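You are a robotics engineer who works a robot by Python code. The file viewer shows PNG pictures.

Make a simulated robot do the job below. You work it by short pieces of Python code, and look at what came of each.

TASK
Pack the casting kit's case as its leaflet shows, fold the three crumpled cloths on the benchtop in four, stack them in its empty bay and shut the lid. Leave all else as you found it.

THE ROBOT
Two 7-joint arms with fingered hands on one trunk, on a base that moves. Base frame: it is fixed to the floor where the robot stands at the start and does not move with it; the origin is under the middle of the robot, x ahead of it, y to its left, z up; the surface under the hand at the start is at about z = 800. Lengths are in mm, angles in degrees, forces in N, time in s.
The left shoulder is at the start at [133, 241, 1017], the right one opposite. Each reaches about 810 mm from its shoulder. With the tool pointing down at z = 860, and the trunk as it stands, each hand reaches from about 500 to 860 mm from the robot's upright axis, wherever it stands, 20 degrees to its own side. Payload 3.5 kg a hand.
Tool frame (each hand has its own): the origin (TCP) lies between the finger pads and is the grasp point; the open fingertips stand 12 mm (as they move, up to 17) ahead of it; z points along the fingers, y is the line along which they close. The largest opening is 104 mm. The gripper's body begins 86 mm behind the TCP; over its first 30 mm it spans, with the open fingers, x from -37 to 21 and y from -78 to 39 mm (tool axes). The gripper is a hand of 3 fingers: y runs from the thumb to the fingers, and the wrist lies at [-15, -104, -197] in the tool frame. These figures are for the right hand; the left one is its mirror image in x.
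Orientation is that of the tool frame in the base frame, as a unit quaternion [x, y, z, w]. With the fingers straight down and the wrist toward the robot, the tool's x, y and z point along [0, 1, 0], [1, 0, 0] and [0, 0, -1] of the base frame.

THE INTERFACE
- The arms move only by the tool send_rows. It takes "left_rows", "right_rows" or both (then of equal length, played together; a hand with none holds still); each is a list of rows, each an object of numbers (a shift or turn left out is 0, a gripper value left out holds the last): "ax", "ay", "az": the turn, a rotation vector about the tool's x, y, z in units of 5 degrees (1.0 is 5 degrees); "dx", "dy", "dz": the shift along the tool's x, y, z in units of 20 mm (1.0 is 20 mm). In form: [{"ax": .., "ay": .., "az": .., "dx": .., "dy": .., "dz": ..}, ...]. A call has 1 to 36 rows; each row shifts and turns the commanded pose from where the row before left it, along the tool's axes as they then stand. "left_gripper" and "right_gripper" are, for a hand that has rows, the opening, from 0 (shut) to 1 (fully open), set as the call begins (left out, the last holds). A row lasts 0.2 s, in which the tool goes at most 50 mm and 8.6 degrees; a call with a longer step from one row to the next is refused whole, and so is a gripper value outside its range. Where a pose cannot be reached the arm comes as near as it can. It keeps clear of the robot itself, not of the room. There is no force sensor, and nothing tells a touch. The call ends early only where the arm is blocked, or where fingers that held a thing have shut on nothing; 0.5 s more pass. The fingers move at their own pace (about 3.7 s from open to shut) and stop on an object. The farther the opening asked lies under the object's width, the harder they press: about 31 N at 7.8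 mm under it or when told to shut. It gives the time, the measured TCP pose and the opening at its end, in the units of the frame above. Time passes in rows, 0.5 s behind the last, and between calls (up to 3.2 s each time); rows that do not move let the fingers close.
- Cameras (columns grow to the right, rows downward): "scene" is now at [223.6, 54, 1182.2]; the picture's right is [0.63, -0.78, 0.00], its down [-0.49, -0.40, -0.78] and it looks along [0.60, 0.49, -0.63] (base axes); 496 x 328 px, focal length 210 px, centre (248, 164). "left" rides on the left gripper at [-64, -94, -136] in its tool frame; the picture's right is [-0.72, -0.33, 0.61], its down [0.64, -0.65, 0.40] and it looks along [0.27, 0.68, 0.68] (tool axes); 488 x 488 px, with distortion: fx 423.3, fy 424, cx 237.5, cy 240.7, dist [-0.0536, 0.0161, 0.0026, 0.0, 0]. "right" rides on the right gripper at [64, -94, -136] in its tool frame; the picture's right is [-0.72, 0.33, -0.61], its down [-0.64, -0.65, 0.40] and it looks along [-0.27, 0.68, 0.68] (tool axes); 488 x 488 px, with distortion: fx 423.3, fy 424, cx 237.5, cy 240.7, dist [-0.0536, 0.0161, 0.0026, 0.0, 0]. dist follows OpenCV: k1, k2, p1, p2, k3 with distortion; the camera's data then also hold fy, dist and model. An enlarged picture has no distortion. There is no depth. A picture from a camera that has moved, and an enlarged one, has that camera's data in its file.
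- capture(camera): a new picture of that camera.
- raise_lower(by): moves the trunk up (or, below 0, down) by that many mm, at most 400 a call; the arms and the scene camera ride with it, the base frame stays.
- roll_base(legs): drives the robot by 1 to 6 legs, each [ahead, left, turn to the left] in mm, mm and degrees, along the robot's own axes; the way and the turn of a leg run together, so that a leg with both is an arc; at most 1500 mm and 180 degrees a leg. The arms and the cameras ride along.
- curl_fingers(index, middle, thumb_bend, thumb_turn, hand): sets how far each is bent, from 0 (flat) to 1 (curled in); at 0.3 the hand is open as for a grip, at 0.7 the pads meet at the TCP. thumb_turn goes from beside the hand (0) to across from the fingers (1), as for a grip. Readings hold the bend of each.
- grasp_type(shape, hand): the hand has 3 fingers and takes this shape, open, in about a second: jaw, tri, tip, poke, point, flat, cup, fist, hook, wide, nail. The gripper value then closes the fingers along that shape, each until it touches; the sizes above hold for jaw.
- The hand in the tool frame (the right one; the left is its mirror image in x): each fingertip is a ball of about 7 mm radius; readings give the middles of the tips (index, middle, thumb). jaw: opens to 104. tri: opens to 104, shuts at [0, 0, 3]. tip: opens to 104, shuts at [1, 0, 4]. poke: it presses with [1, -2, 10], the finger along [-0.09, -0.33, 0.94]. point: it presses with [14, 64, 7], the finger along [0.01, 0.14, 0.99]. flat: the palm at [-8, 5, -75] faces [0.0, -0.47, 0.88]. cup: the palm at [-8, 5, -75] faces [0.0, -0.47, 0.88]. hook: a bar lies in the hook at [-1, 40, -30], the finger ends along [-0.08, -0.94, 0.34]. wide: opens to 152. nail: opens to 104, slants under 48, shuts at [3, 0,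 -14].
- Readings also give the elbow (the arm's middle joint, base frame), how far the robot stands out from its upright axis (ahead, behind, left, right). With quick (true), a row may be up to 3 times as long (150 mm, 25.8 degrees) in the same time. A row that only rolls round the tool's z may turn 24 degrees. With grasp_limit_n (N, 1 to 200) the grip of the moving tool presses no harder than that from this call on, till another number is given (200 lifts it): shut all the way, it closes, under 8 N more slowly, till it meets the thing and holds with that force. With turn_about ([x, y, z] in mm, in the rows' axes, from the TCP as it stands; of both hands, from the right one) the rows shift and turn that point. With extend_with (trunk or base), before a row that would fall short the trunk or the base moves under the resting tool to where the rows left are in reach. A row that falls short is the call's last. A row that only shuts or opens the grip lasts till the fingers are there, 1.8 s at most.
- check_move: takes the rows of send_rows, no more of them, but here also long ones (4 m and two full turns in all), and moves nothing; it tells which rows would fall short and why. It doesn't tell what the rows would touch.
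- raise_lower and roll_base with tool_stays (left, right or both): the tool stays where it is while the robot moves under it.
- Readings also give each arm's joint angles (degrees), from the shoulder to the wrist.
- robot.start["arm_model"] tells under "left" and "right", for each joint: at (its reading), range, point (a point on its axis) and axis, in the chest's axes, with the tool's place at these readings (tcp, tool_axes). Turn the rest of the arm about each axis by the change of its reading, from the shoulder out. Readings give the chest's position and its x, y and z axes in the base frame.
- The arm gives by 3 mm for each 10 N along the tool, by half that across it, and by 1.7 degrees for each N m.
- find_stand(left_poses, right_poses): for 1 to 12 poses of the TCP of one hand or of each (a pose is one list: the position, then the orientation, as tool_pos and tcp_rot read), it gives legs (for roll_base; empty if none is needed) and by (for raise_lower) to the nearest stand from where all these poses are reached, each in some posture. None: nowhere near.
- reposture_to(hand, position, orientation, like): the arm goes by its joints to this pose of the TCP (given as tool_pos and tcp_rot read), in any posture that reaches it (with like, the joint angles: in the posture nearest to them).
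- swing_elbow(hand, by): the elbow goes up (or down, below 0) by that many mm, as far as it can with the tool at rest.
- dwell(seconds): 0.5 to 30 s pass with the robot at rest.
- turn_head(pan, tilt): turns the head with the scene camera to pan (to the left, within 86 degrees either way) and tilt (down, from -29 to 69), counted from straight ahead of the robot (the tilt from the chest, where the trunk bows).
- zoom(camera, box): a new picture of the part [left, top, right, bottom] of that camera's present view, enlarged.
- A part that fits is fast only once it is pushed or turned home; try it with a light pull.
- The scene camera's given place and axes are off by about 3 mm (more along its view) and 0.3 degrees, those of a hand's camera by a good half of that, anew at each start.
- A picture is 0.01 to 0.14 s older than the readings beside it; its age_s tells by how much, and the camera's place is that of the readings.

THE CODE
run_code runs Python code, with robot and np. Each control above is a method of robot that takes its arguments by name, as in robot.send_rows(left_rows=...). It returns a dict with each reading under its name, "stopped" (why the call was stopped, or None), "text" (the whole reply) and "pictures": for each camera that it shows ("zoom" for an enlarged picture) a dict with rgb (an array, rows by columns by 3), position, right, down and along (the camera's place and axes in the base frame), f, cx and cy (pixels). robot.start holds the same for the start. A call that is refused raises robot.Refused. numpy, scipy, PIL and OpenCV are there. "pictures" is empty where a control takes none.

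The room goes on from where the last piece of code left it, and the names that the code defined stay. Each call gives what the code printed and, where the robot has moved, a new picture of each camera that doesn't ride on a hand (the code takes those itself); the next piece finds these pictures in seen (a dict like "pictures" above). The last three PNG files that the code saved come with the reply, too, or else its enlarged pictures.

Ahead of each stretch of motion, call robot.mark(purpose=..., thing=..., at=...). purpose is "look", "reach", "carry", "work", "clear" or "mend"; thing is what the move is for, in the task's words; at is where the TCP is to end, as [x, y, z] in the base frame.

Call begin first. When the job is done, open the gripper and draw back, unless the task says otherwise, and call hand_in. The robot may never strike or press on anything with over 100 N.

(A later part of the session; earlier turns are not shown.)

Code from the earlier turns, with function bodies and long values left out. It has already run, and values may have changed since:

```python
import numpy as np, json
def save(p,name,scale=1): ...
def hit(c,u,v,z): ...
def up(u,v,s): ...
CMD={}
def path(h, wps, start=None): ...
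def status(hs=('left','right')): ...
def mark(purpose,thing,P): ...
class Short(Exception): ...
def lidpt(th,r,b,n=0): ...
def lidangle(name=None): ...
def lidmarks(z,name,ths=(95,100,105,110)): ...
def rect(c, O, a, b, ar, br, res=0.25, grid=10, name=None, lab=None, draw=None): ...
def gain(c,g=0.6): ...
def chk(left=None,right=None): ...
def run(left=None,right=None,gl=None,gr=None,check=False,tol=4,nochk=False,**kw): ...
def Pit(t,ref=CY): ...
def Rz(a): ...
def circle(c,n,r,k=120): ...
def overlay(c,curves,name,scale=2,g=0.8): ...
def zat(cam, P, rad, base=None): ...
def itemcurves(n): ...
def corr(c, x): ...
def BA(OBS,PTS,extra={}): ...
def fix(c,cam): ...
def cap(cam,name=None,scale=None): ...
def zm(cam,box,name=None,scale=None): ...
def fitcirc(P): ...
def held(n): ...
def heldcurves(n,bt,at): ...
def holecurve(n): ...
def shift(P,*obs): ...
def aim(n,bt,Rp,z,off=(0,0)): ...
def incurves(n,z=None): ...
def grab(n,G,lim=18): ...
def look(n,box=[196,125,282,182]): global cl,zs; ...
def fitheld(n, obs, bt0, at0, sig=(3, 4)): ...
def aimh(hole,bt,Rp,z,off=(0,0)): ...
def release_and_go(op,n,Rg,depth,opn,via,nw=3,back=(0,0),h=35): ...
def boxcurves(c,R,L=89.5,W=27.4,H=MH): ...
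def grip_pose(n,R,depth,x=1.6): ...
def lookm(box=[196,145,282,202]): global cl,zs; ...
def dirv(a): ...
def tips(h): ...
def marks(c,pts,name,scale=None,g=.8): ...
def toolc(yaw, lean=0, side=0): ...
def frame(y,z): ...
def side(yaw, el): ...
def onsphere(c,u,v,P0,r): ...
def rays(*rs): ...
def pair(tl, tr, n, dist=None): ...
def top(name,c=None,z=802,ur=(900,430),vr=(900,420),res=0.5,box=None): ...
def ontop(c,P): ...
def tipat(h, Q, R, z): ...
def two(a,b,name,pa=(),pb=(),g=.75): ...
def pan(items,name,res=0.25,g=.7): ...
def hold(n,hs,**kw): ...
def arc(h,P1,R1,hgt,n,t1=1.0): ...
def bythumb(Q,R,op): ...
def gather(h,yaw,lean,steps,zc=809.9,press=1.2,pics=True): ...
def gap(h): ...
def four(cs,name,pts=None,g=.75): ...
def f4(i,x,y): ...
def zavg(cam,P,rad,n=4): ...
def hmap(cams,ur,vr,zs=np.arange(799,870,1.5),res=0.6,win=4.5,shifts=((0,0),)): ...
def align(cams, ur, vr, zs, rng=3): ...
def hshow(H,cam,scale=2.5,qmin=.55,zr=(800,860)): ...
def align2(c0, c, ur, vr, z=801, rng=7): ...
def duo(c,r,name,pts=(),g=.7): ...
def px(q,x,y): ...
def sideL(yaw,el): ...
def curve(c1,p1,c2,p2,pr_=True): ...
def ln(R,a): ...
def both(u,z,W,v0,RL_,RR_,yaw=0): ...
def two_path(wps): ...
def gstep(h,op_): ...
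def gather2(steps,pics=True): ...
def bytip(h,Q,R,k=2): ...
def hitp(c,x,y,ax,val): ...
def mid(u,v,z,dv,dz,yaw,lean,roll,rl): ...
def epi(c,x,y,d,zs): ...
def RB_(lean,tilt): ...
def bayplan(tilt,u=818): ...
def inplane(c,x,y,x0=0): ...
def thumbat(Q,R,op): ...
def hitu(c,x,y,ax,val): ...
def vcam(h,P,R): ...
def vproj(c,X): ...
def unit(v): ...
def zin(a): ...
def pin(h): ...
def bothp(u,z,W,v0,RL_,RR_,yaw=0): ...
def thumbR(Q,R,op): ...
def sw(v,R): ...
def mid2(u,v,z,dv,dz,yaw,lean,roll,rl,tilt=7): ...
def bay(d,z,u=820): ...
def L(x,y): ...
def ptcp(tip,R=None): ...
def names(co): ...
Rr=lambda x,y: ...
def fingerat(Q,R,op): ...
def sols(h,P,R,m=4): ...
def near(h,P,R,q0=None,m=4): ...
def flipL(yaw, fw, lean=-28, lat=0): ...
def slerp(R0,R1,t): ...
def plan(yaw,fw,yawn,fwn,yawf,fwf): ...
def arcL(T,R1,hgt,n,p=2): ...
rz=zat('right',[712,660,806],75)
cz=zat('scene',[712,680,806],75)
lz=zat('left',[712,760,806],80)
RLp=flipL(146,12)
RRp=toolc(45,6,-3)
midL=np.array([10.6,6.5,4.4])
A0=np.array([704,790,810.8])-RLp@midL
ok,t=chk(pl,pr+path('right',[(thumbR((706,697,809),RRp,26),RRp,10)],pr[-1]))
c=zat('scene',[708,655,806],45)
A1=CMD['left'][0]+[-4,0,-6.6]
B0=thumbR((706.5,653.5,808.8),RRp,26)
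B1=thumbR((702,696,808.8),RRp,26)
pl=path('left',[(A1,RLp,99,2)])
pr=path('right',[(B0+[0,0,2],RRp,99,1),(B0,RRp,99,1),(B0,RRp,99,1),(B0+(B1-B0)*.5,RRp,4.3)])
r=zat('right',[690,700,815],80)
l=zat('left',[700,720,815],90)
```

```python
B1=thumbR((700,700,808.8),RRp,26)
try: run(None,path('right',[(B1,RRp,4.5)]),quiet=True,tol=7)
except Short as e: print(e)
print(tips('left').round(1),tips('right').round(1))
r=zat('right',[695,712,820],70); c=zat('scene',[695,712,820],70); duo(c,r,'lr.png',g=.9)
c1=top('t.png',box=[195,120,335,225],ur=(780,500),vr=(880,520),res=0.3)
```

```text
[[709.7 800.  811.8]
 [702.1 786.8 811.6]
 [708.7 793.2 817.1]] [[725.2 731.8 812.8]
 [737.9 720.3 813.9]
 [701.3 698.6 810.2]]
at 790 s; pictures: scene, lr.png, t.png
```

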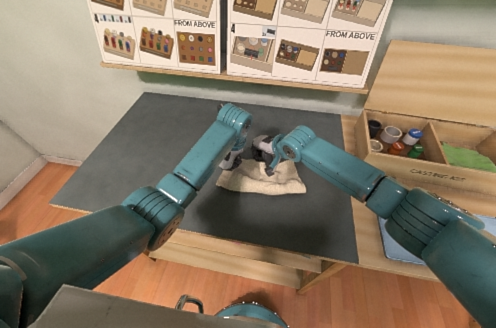

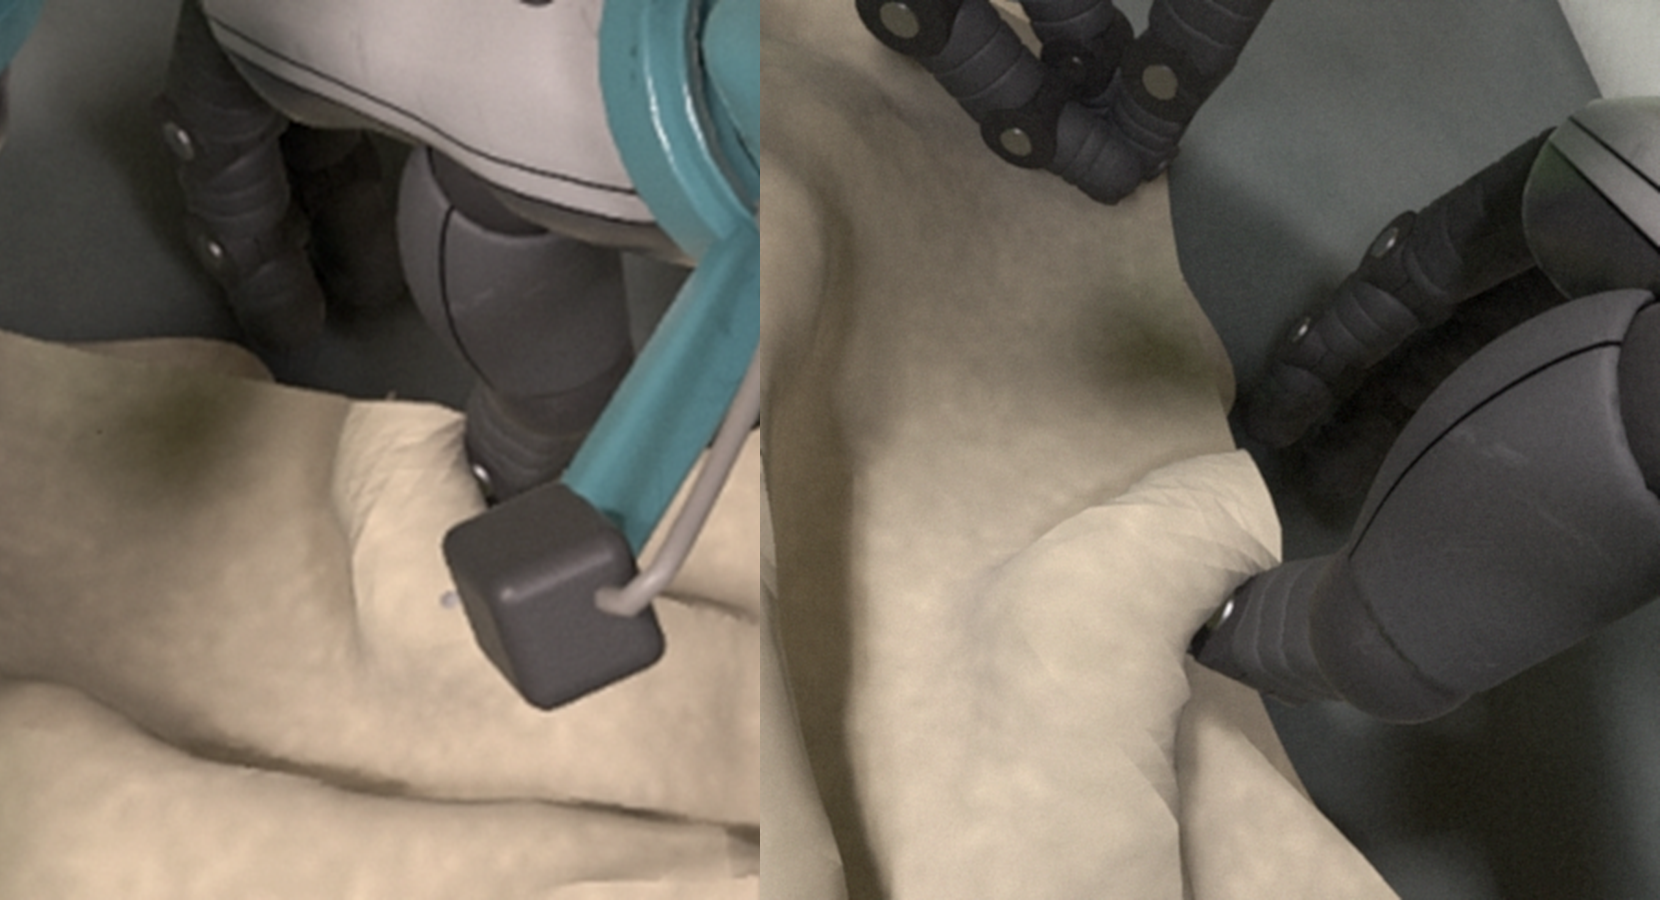

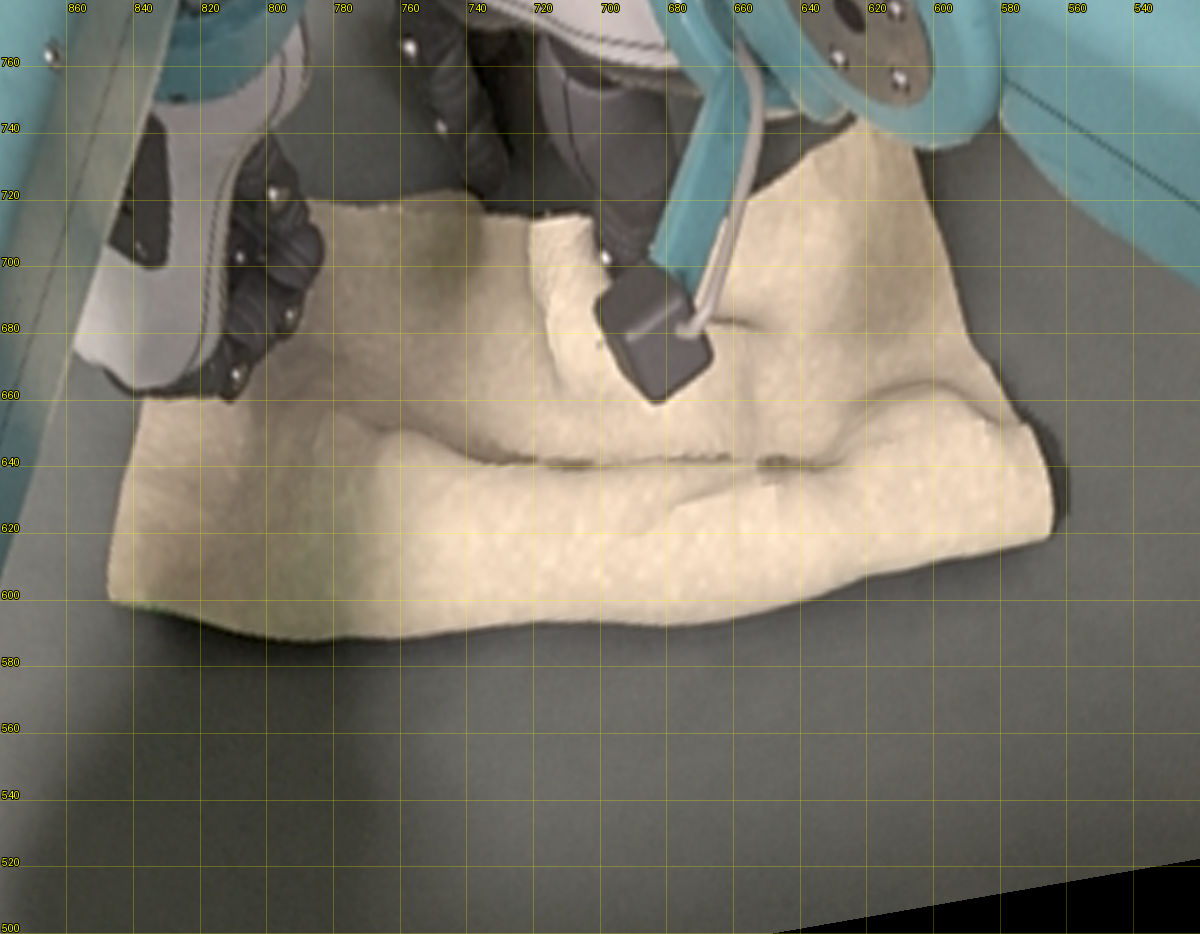

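```python
RM=toolc(-2,8); RO=toolc(98,2,-7); PM=np.array([602,703,858.]); PO=np.array([690,715,868.]); mark('reach','white cloth',(686,717,817))
PL,RL=CMD['left']; PR,RR=CMD['right']
pl=path('left',[(PL+[0,2,16],None,14,1),(PL+[-12,22,52],toolc(128,-16),30,3),((650,835,885),toolc(70,0),25,7),((615,770,878),toolc(22,6),25,6),(PM,RM,22,4)])
pr=path('right',[(PR+[2,-4,12],None,12,1),(PR+[6,-26,45],toolc(50,6,-4),20,3),((705,655,878),toolc(85,4,-6),20,7),((700,670,878),toolc(95,2,-7),20,5),(PO,RO,12,5)])
ok,t=chk(pl,pr); print(t[:250],len(pl),len(pr))
def hb(h,p):
    s=1 if h=='right' else -1
    return np.array([p[0]+p[1]@np.array(q) for q in [(64*s,-94,-136),(30*s,-98,-165),(-15*s,-104,-197),(0,-20,-100),(-8*s,-60,-150),(0,45,-70),(0,-50,-60),(0,0,0)]])
print([int(np.linalg.norm(hb('left',a)[:,None]-hb('right',b)[None],axis=2).min()) for a,b in zip(pl,pr)])
```

```text
24 rows: every row is in reach 24 22
[58, 62, 66, 71, 77, 78, 79, 81, 84, 89, 94, 87, 79, 76, 78, 89, 99, 100, 77, 55, 35, 34]
at 791 s; pictures: scene
```

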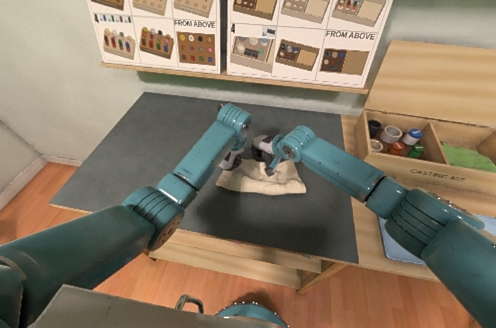

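```python
RO=toolc(96,2,-4); PO=np.array([696,714,868.]); PM=np.array([600,703,858.])
pl=path('left',[(PL+[0,2,16],None,14,1),(PL+[-12,22,52],toolc(128,-16),30,3),((640,835,885),toolc(70,0),25,7),((598,765,878),toolc(22,6),25,6),(PM,RM,22,4)])
pr=path('right',[(PR+[2,-4,12],None,12,1),(PR+[6,-26,45],toolc(50,6,-4),20,3),((712,650,878),toolc(85,4,-4),20,9),((712,660,878),toolc(95,2,-4),20,7),(PO,RO,14,5)])
pl+=[pl[-1]]*(len(pr)-len(pl))
ok,t=chk(pl,pr); print(t[:250],len(pl),len(pr))
print([int(np.linalg.norm(hb('left',a)[:,None]-hb('right',b)[None],axis=2).min()) for a,b in zip(pl,pr)])
if ok:
    run(pl[:3],pr[:3],quiet=True); run(pl[3:],pr[3:],gl=32,gr=54,quiet=True); status()
    l=zat('left',[610,703,815],65); r=zat('right',[690,712,820],70); duo(l,r,'lr.png',pts=[(590,703,812),(693,712,830),(700,685,805),(705,745,805)],g=.9)
    c1=top('t.png',box=[195,120,335,225],ur=(780,500),vr=(880,520),res=0.3)
```

```text
26 rows: every row is in reach 26 26
[58, 62, 66, 71, 77, 79, 81, 85, 89, 96, 94, 89, 87, 88, 96, 111, 129, 132, 118, 106, 90, 71, 62, 67, 70, 66]
left at [599.  701.6 857.2] err [-1.  -1.4 -0.8] 0.3 open 33.1 q [84, 18, -113, 109, 23, -79, 108]
right at [696.6 713.6 868.2] err [ 0.6 -0.4  0.2] 0.4 open 52.3 q [72, -3, -66, 34, 92, -64, -74]
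at 800 s; pictures: scene, lr.png, t.png
```

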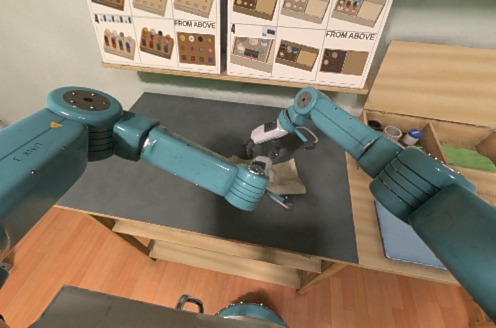

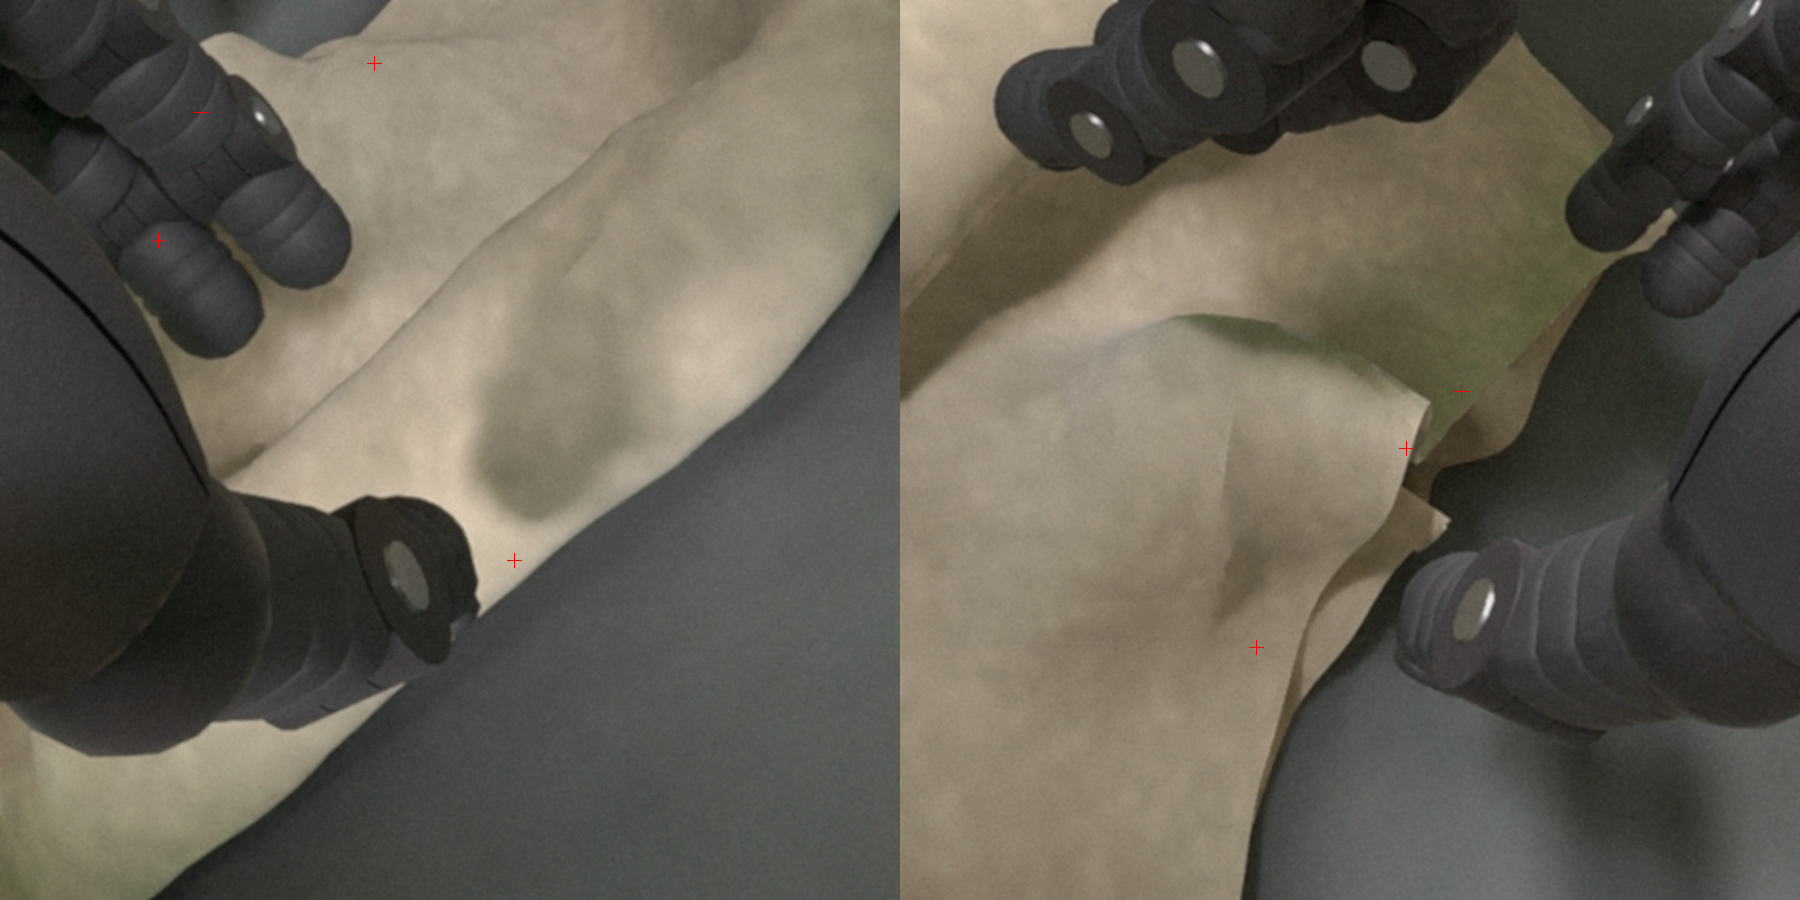

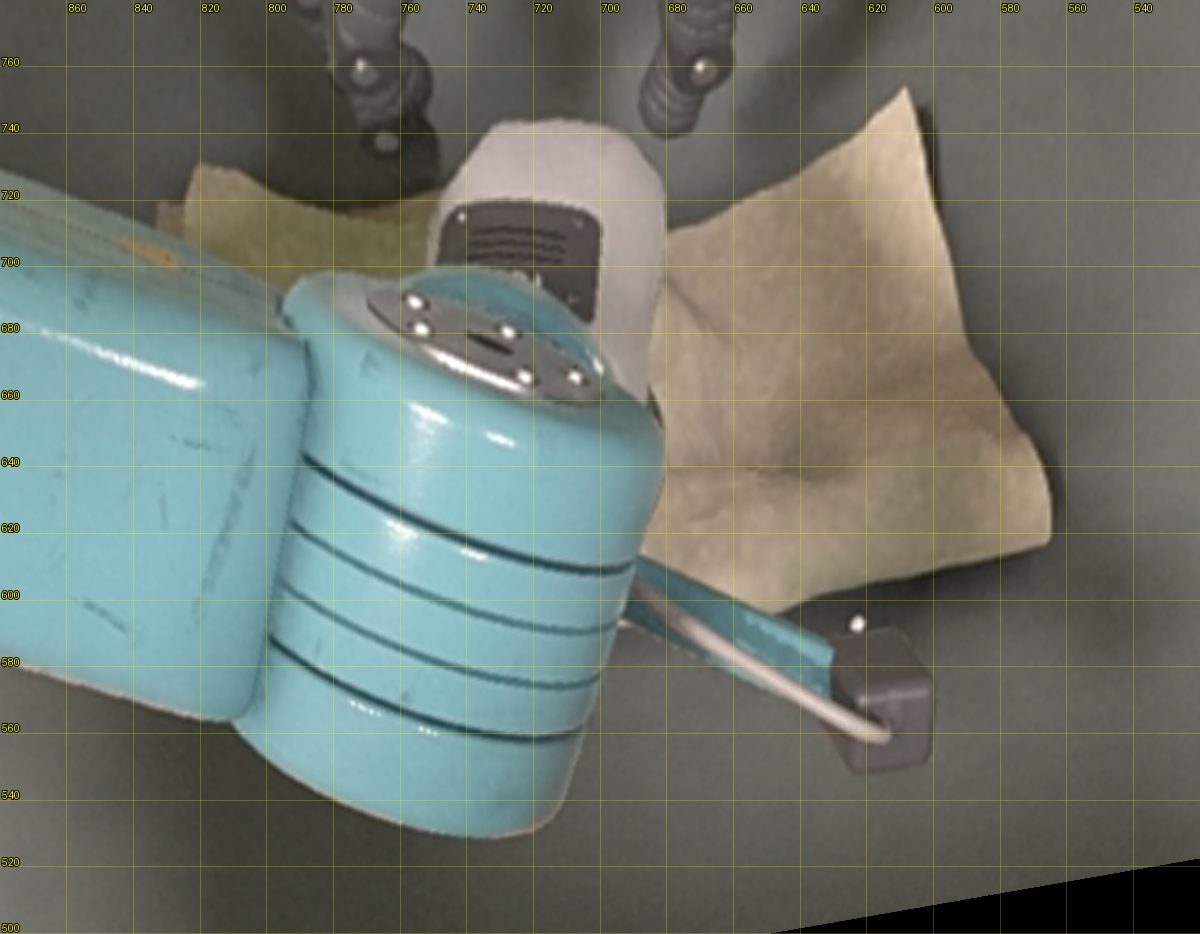

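```python
for nm,xy,zs in [('top apex',(1428,402),(820,828,836)),('top left foot',(1420,462),(806,812)),('top right',(1310,620),(806,812,818)),('bottom tip',(1449,521),(808,815,822)),('bottom valley',(1435,470),(803,808)),('bump',(1520,432),(804,810,816)),('bump left',(1590,285),(803,808)),('bottom right foot',(1300,705),(803,808))]:
    print(nm,[hit(*px(r,*xy),z).round(0).tolist() for z in zs])
print('M front',[hit(*px(l,560,548),z).round(0).tolist() for z in (803,808,812)],'loop back',[hit(*px(l,400,325),z).round(0).tolist() for z in (815,822)])
pan([(r,806,(780,650),(740,650))],'p.png',res=0.13,g=.9)
print(tips('left').round(1),tips('right').round(1))
```

```text
top apex [[695.0, 728.0, 820.0], [692.0, 722.0, 828.0], [690.0, 717.0, 836.0]]
top left foot [[705.0, 727.0, 806.0], [703.0, 723.0, 812.0]]
top right [[704.0, 693.0, 806.0], [702.0, 690.0, 812.0], [700.0, 688.0, 818.0]]
bottom tip [[715.0, 722.0, 808.0], [712.0, 717.0, 815.0], [709.0, 713.0, 822.0]]
bottom valley [[710.0, 730.0, 803.0], [708.0, 727.0, 808.0]]
bump [[720.0, 749.0, 804.0], [717.0, 744.0, 810.0], [715.0, 740.0, 816.0]]
bump left [[717.0, 790.0, 803.0], [715.0, 785.0, 808.0]]
bottom right foot [[712.0, 684.0, 803.0], [710.0, 682.0, 808.0]]
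M front [[593.0, 699.0, 803.0], [590.0, 698.0, 808.0], [587.0, 696.0, 812.0]] loop back [[634.0, 701.0, 815.0], [627.0, 699.0, 822.0]]
[[622.3 693.9 857. ]
 [622.6 711.9 856.9]
 [574.4 703.2 851.2]] [[687.6 746.8 864.9]
 [704.6 748.3 865.9]
 [700.7 678.9 864. ]]
at 800 s; pictures: p.png
```

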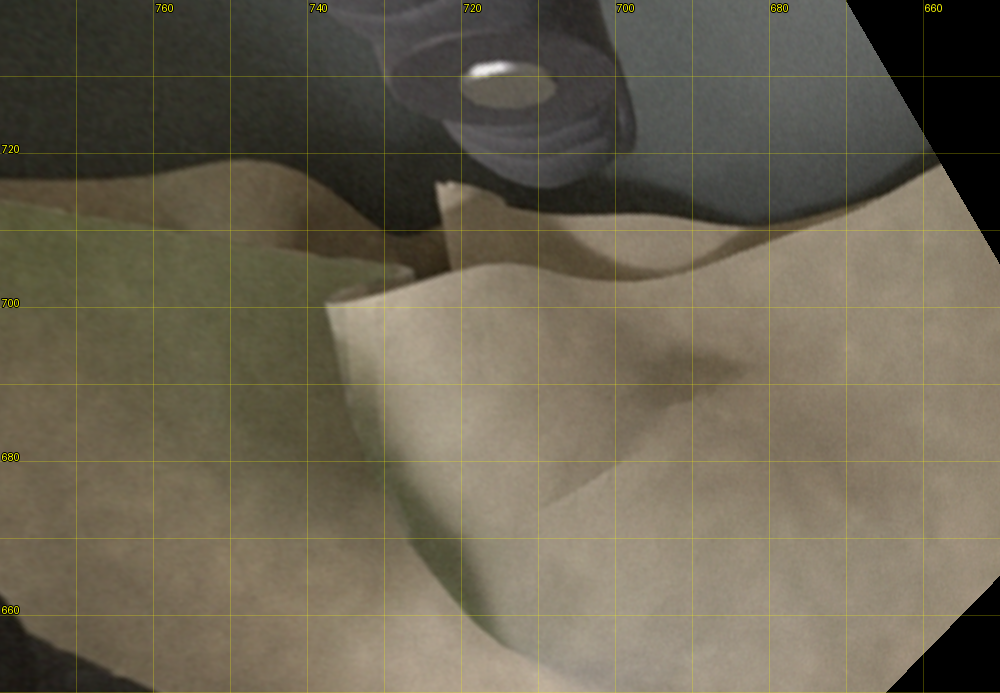

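```python
RM=toolc(-2,6); RO=toolc(96,1.2,-4); PM=np.array([604,703,814.8]); PO=np.array([692,723,816.6])
pl=path('left',[(PM+[0,0,9],RM,99,3),(PM,RM,99,2)]); pr=path('right',[(PO+[0,0,12],RO,99,3),(PO,RO,99,2)])
run(pl,pr,gr=61,tol=7,quiet=True); print(tips('left').round(1),tips('right').round(1))
two(zat('left',PM,55),zat('right',PO,65),'a.png',g=.9)
PO2=np.array([692,716,816.8])
try: run([CMD['left']]*9,path('right',[(PO2,RO,99,6)]),gl=0,gr=0,grasp_limit_n=20,quiet=True,nochk=True,tol=7)
except Short as e: print(e)
hold(2,['left','right'],quiet=True); print(gap('left'),gap('right'))
two(zat('left',PM,55),zat('right',PO2,55),'b.png',g=.9)
```

```text
Traceback (most recent call last):
  File "code343", line 3, in <module>
    run(pl,pr,gr=61,tol=7,quiet=True); print(tips('left').round(1),tips('right').round(1))
    ~~~^^^^^^^^^^^^^^^^^^^^^^^^^^^^^^
  File "code29", line 14, in run
    if not ok: raise Short('not sent: '+t)
               ^^^^^^^^^^^^^^^^^^^^^^^^^^^
Short: not sent: 5 rows: right hand would fall short: row 4 (row 4: the arm is stretched; short by 5.0 mm and 0.0 degrees; the last pose is in reach with the trunk moved by -100.0 mm; with extend_with the robot looks for a place from which the rows are in reach)
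at 800 s; pictures: scene
```

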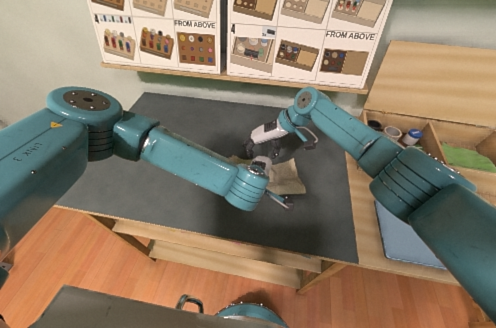

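```python
for yw,tl in [(93,-7),(91,-7),(89,-7),(88,-8)]:
    RO=toolc(yw,1.5,tl); PO=np.array([692,723,816.7])
    pl=path('left',[(PM+[0,0,9],RM,99,3),(PM,RM,99,2)]); pr=path('right',[(PO+[0,0,12],RO,99,3),(PO,RO,99,2)])
    ok,t=chk(pl,pr); print(yw,tl,t[:120],np.linalg.norm(PO+RO@[-15,-104,-197]-np.array([189,428,1222])).round())
    if ok: break
if ok:
    run(pl,pr,gr=61,tol=7,quiet=True); print(tips('left').round(1),tips('right').round(1)); status()
    two(zat('left',PM,55),zat('right',PO,65),'a.png',g=.9)
```

```text
93 -7 5 rows: every row is in reach 573.0
[[626.6 694.3 813.6]
 [626.9 712.3 813.4]
 [578.5 703.6 809.5]] [[684.9 758.5 813. ]
 [702.1 761.1 815.2]
 [695.  685.1 812.4]]
left at [603.4 701.9 814.6] err [-0.6 -1.1 -0.2] 0.3 open 33.1 q [81, 16, -116, 102, 22, -73, 109]
right at [692.7 722.7 816.5] err [ 0.7 -0.3 -0.2] 0.3 open 59.8 q [70, -4, -79, 32, 101, -52, -75]
at 801 s; pictures: scene, a.png
```

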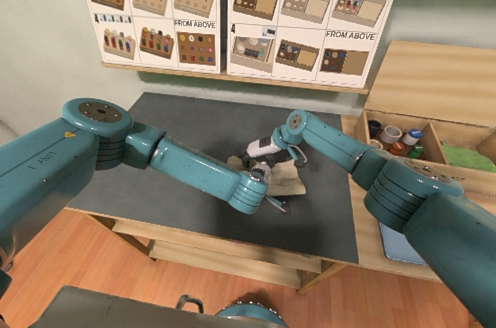

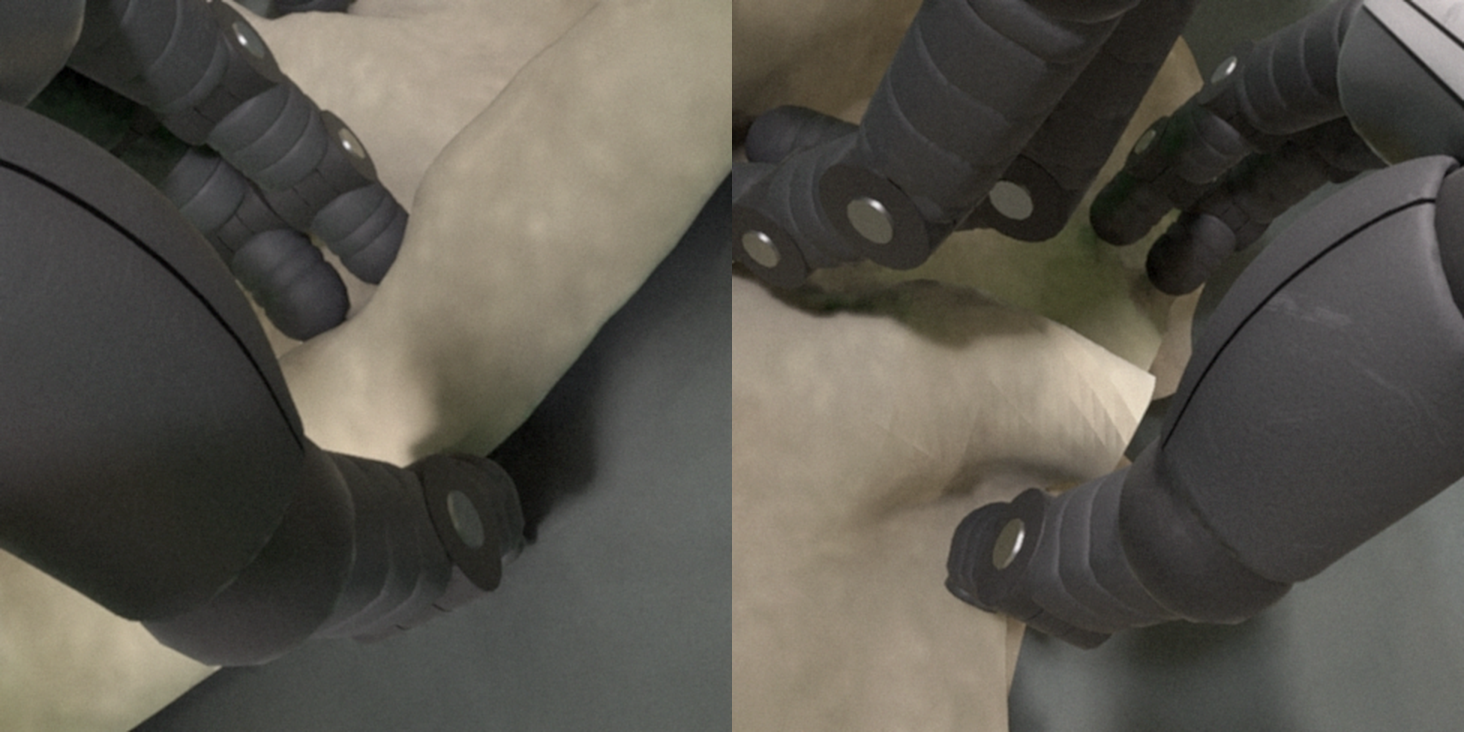

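```python
PO2=np.array([692,716,816.8])
try: run([CMD['left']]*9,path('right',[(PO2,RO,99,6)]),gl=0,gr=0,grasp_limit_n=20,quiet=True,nochk=True,tol=7)
except Short as e: print(e)
hold(2,['left','right'],quiet=True); print(gap('left'),gap('right'))
two(zat('left',PM,55),zat('right',PO2,55),'b.png',g=.9)
```

```text
left 0.0 [[-4.3, 3.4, 4.1], [9.3, 0.9, 3.8], [-0.2, -11.4, 4.2]] [811.9 811.9 810.2]
right 0.0 [[5.6, 3.6, 4.8], [-14.3, 1.9, 4.5], [-0.5, -12.2, 4.3]] [812.5 815.3 813.4]
[15.4 15.5] [16.9 19.7]
at 804 s; pictures: scene, b.png
```

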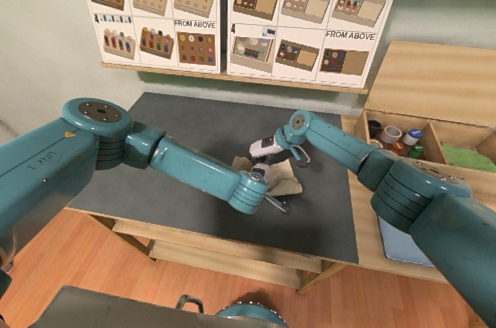

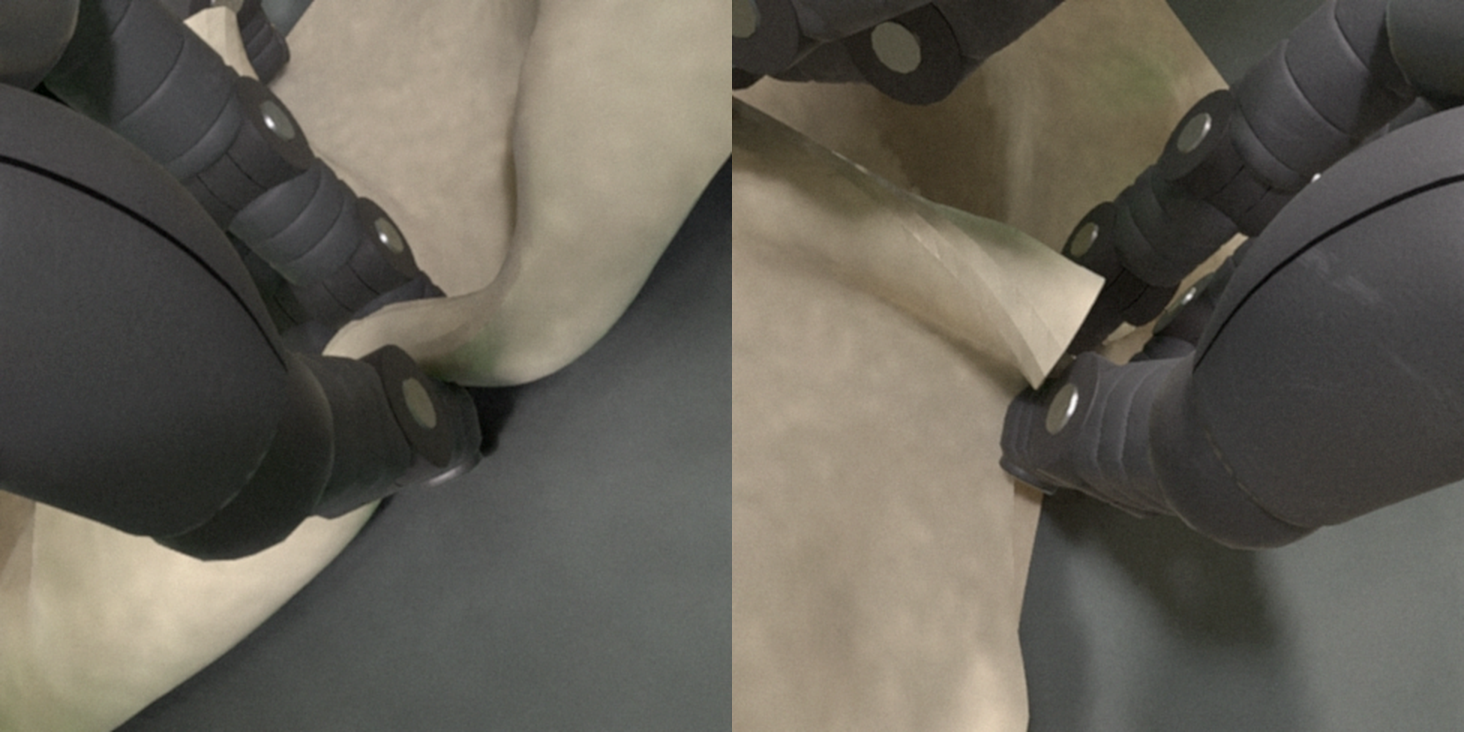

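```python
mark('work','white cloth',(690,712,958))
pl=path('left',[(PM+[-1,1,16],RM,99,2),((596,707,895),toolc(-8,14),99,4),((589,710,975),toolc(-10,28),99,4)]); pr=path('right',[(PO2+[0,0,8],RO,99,2),((691,715,878),toolc(94,2,-7),99,4),((690,713,958),toolc(93,2,-7),99,4)])
ok,t=chk(pl,pr); print(t[:200])
run(pl,pr,quiet=True); print(gap('left'),gap('right')); status()
two(cap('left'),cap('right'),'a.png',g=.85); save(gain(zat('scene',np.array([640,710,900]),150),.85),'b.png',3)
```

```text
10 rows: every row is in reach
[14.5 14.8] [16.1 18.8]
left at [589.2 708.3 974.4] err [ 0.2 -1.7 -0.6] 0.3 open 0.0 q [94, 24, -116, 130, 7, -91, 110]
right at [691.2 712.  958.5] err [ 1.2 -1.   0.5] 0.4 open 0.0 q [83, 9, -79, 59, 99, -59, -53]
at 808 s; pictures: scene, a.png, b.png
```

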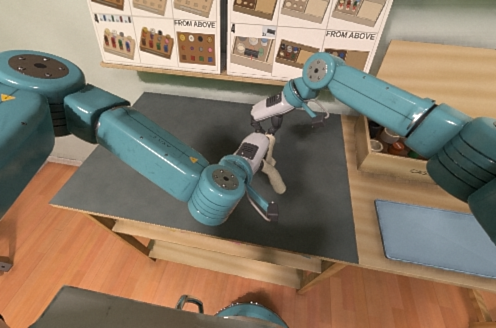

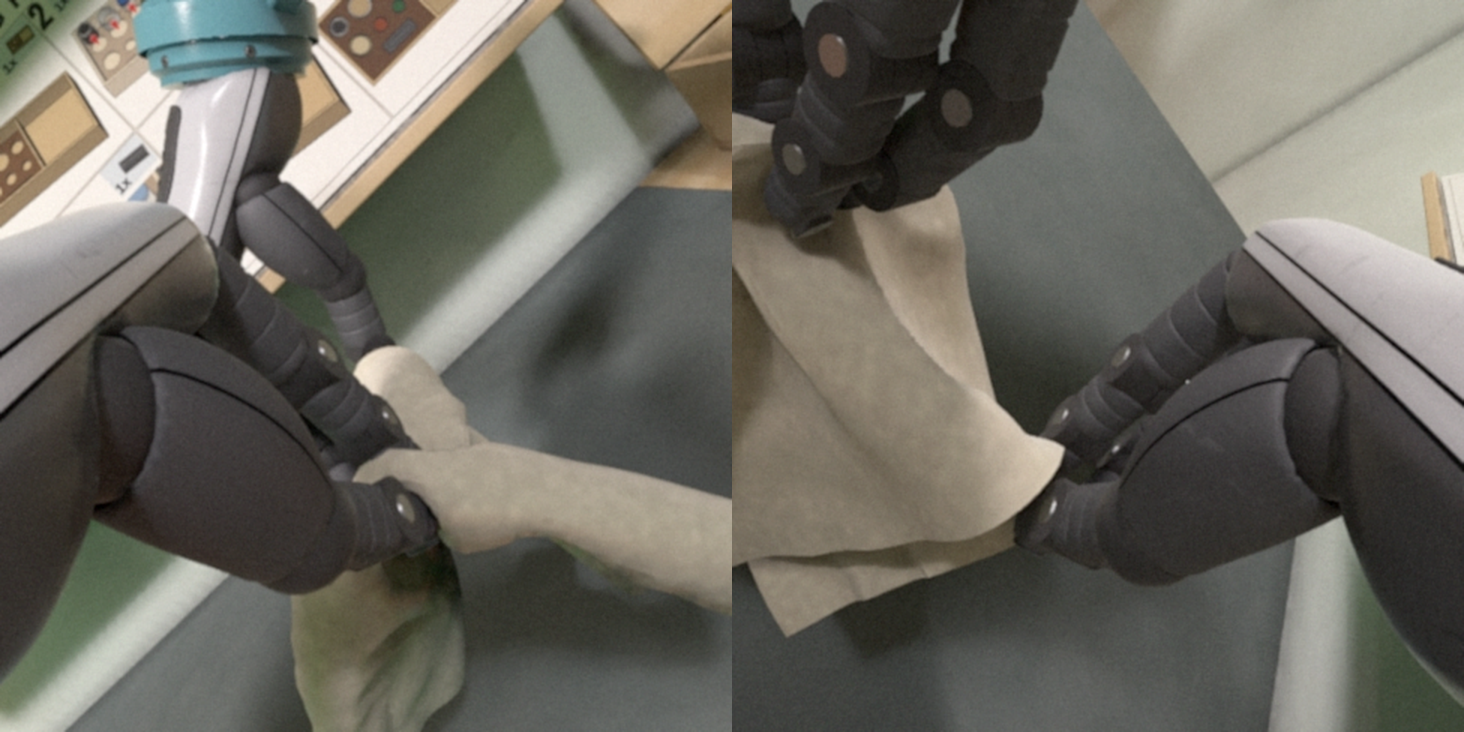

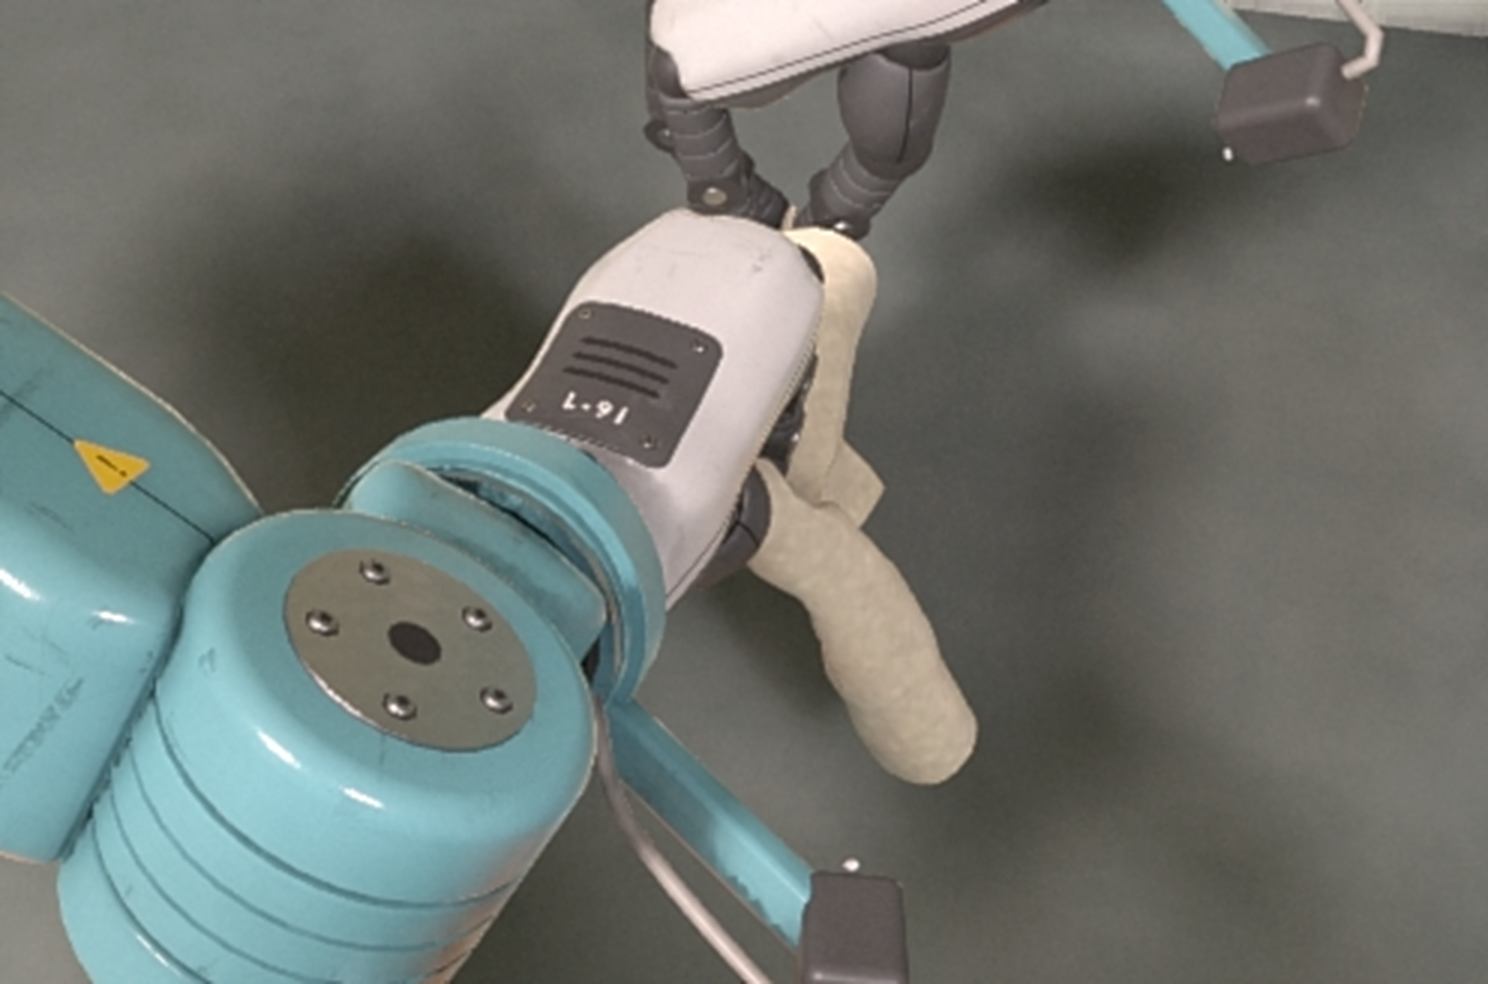

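```python
WA=[(mid2(576,752,962,10,-15,-12,24,14,20,9),4),(mid2(570,748,935,12,-14,-14,20,22,28,9),2),(mid2(565,690,922,13,-13,-15,16,24,30,9),3),(mid2(560,580,915,14,-12,-18,12,24,28,8),5)]
ok,t=chk(*two_path(WA)); print(t[:300])
mark('work','white cloth',WA[-1][0][1][0])
run(*two_path(WA),quiet=True,tol=7); print(gap('left'),gap('right')); status()
l=cap('left');r=cap('right');two(l,r,'lr.png',g=.85); save(gain(zat('scene',np.array([610,620,850]),150),.85),'b.png',3)
```

```text
14 rows: every row is in reach
[14.5 14.8] [16.1 18.8]
left at [559.6 578.2 913.7] err [-0.4 -1.8 -1.3] 0.2 open 0.0 q [80, -11, -101, 90, 30, -100, 73]
right at [661.7 593.3 903.2] err [ 0.4 -0.7  0.2] 0.4 open 0.0 q [58, 29, -57, 65, 120, -63, -91]
at 812 s; pictures: scene, lr.png, b.png
```

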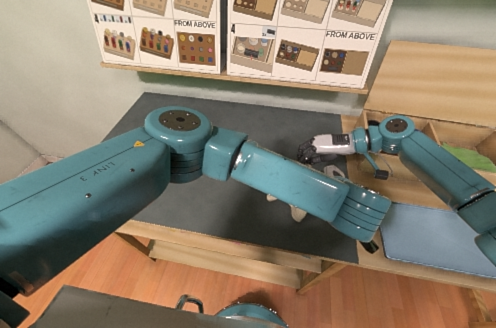

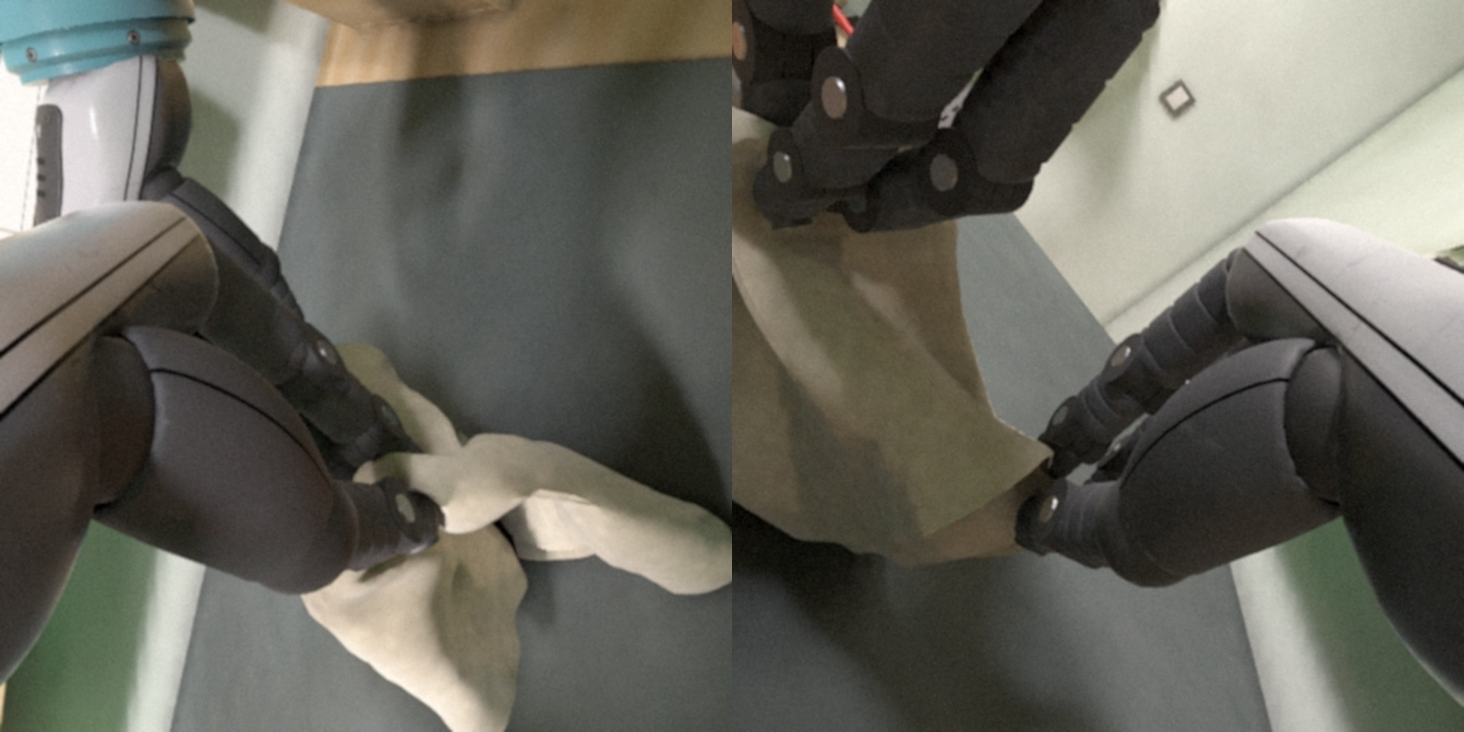

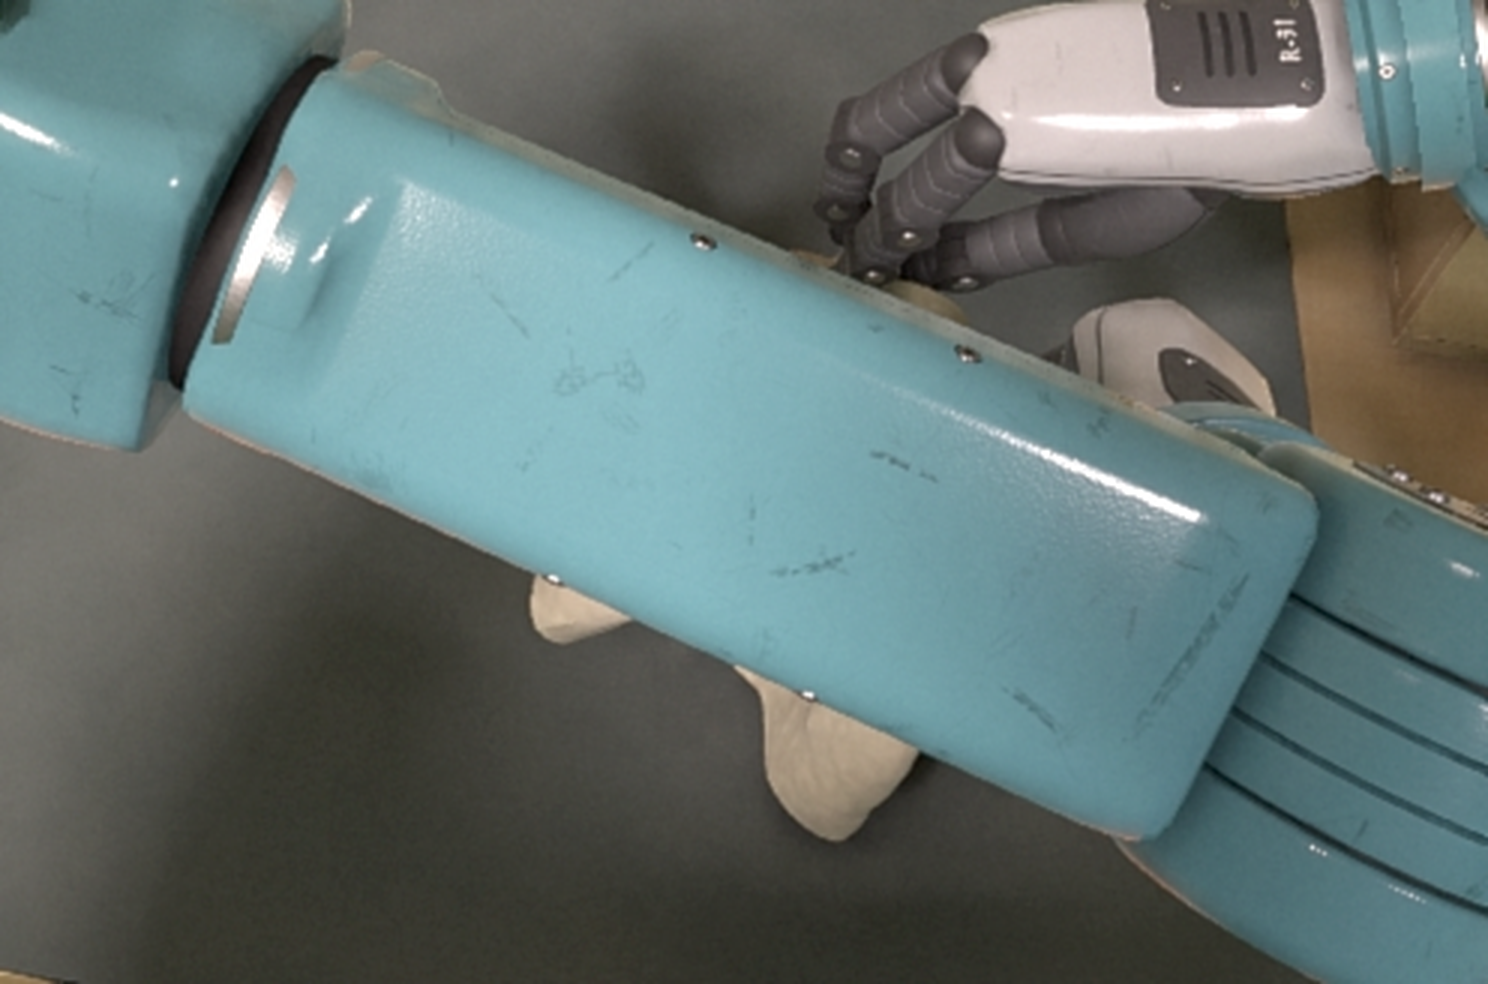

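```python
c=zat('scene',np.array([610,620,850]),150)
for nm,xy in dict(rightend=(838,840),rl=(765,770),rr=(918,752),leftend=(560,642)).items(): print(nm,[hit(c,*up(*xy,3),z).round(0).tolist() for z in (803,815,830,850)])
for nm,xy in dict(tubeend=(731,530),tube_b=(690,594),corner=(600,556),corner2=(525,560),lh=(505,730),lh2=(305,600),lh3=(527,580)).items(): print(nm,[hit(l,*up(*xy,1.5),z).round(0).tolist() for z in (803,815,830,850)])
lz=zm('left',[190,250,488,488]); save(gain(lz,.7),'l.png',2.5)
```

```text
rightend [[520.0, 582.0, 803.0], [515.0, 584.0, 815.0], [508.0, 587.0, 830.0], [499.0, 591.0, 850.0]]
rl [[539.0, 605.0, 803.0], [533.0, 606.0, 815.0], [526.0, 608.0, 830.0], [516.0, 611.0, 850.0]]
rr [[552.0, 559.0, 803.0], [546.0, 562.0, 815.0], [539.0, 565.0, 830.0], [529.0, 569.0, 850.0]]
leftend [[571.0, 670.0, 803.0], [564.0, 670.0, 815.0], [556.0, 671.0, 830.0], [545.0, 671.0, 850.0]]
tubeend [[528.0, 574.0, 803.0], [522.0, 570.0, 815.0], [514.0, 565.0, 830.0], [503.0, 558.0, 850.0]]
tube_b [[531.0, 600.0, 803.0], [525.0, 595.0, 815.0], [517.0, 587.0, 830.0], [506.0, 578.0, 850.0]]
corner [[568.0, 611.0, 803.0], [559.0, 604.0, 815.0], [548.0, 596.0, 830.0], [534.0, 586.0, 850.0]]
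corner2 [[602.0, 636.0, 803.0], [591.0, 628.0, 815.0], [577.0, 618.0, 830.0], [559.0, 605.0, 850.0]]
lh [[579.0, 707.0, 803.0], [570.0, 694.0, 815.0], [558.0, 679.0, 830.0], [542.0, 659.0, 850.0]]
lh2 [[785.0, 798.0, 803.0], [763.0, 780.0, 815.0], [735.0, 758.0, 830.0], [699.0, 728.0, 850.0]]
lh3 [[597.0, 642.0, 803.0], [586.0, 634.0, 815.0], [573.0, 624.0, 830.0], [556.0, 610.0, 850.0]]
at 812 s; pictures: l.png
```

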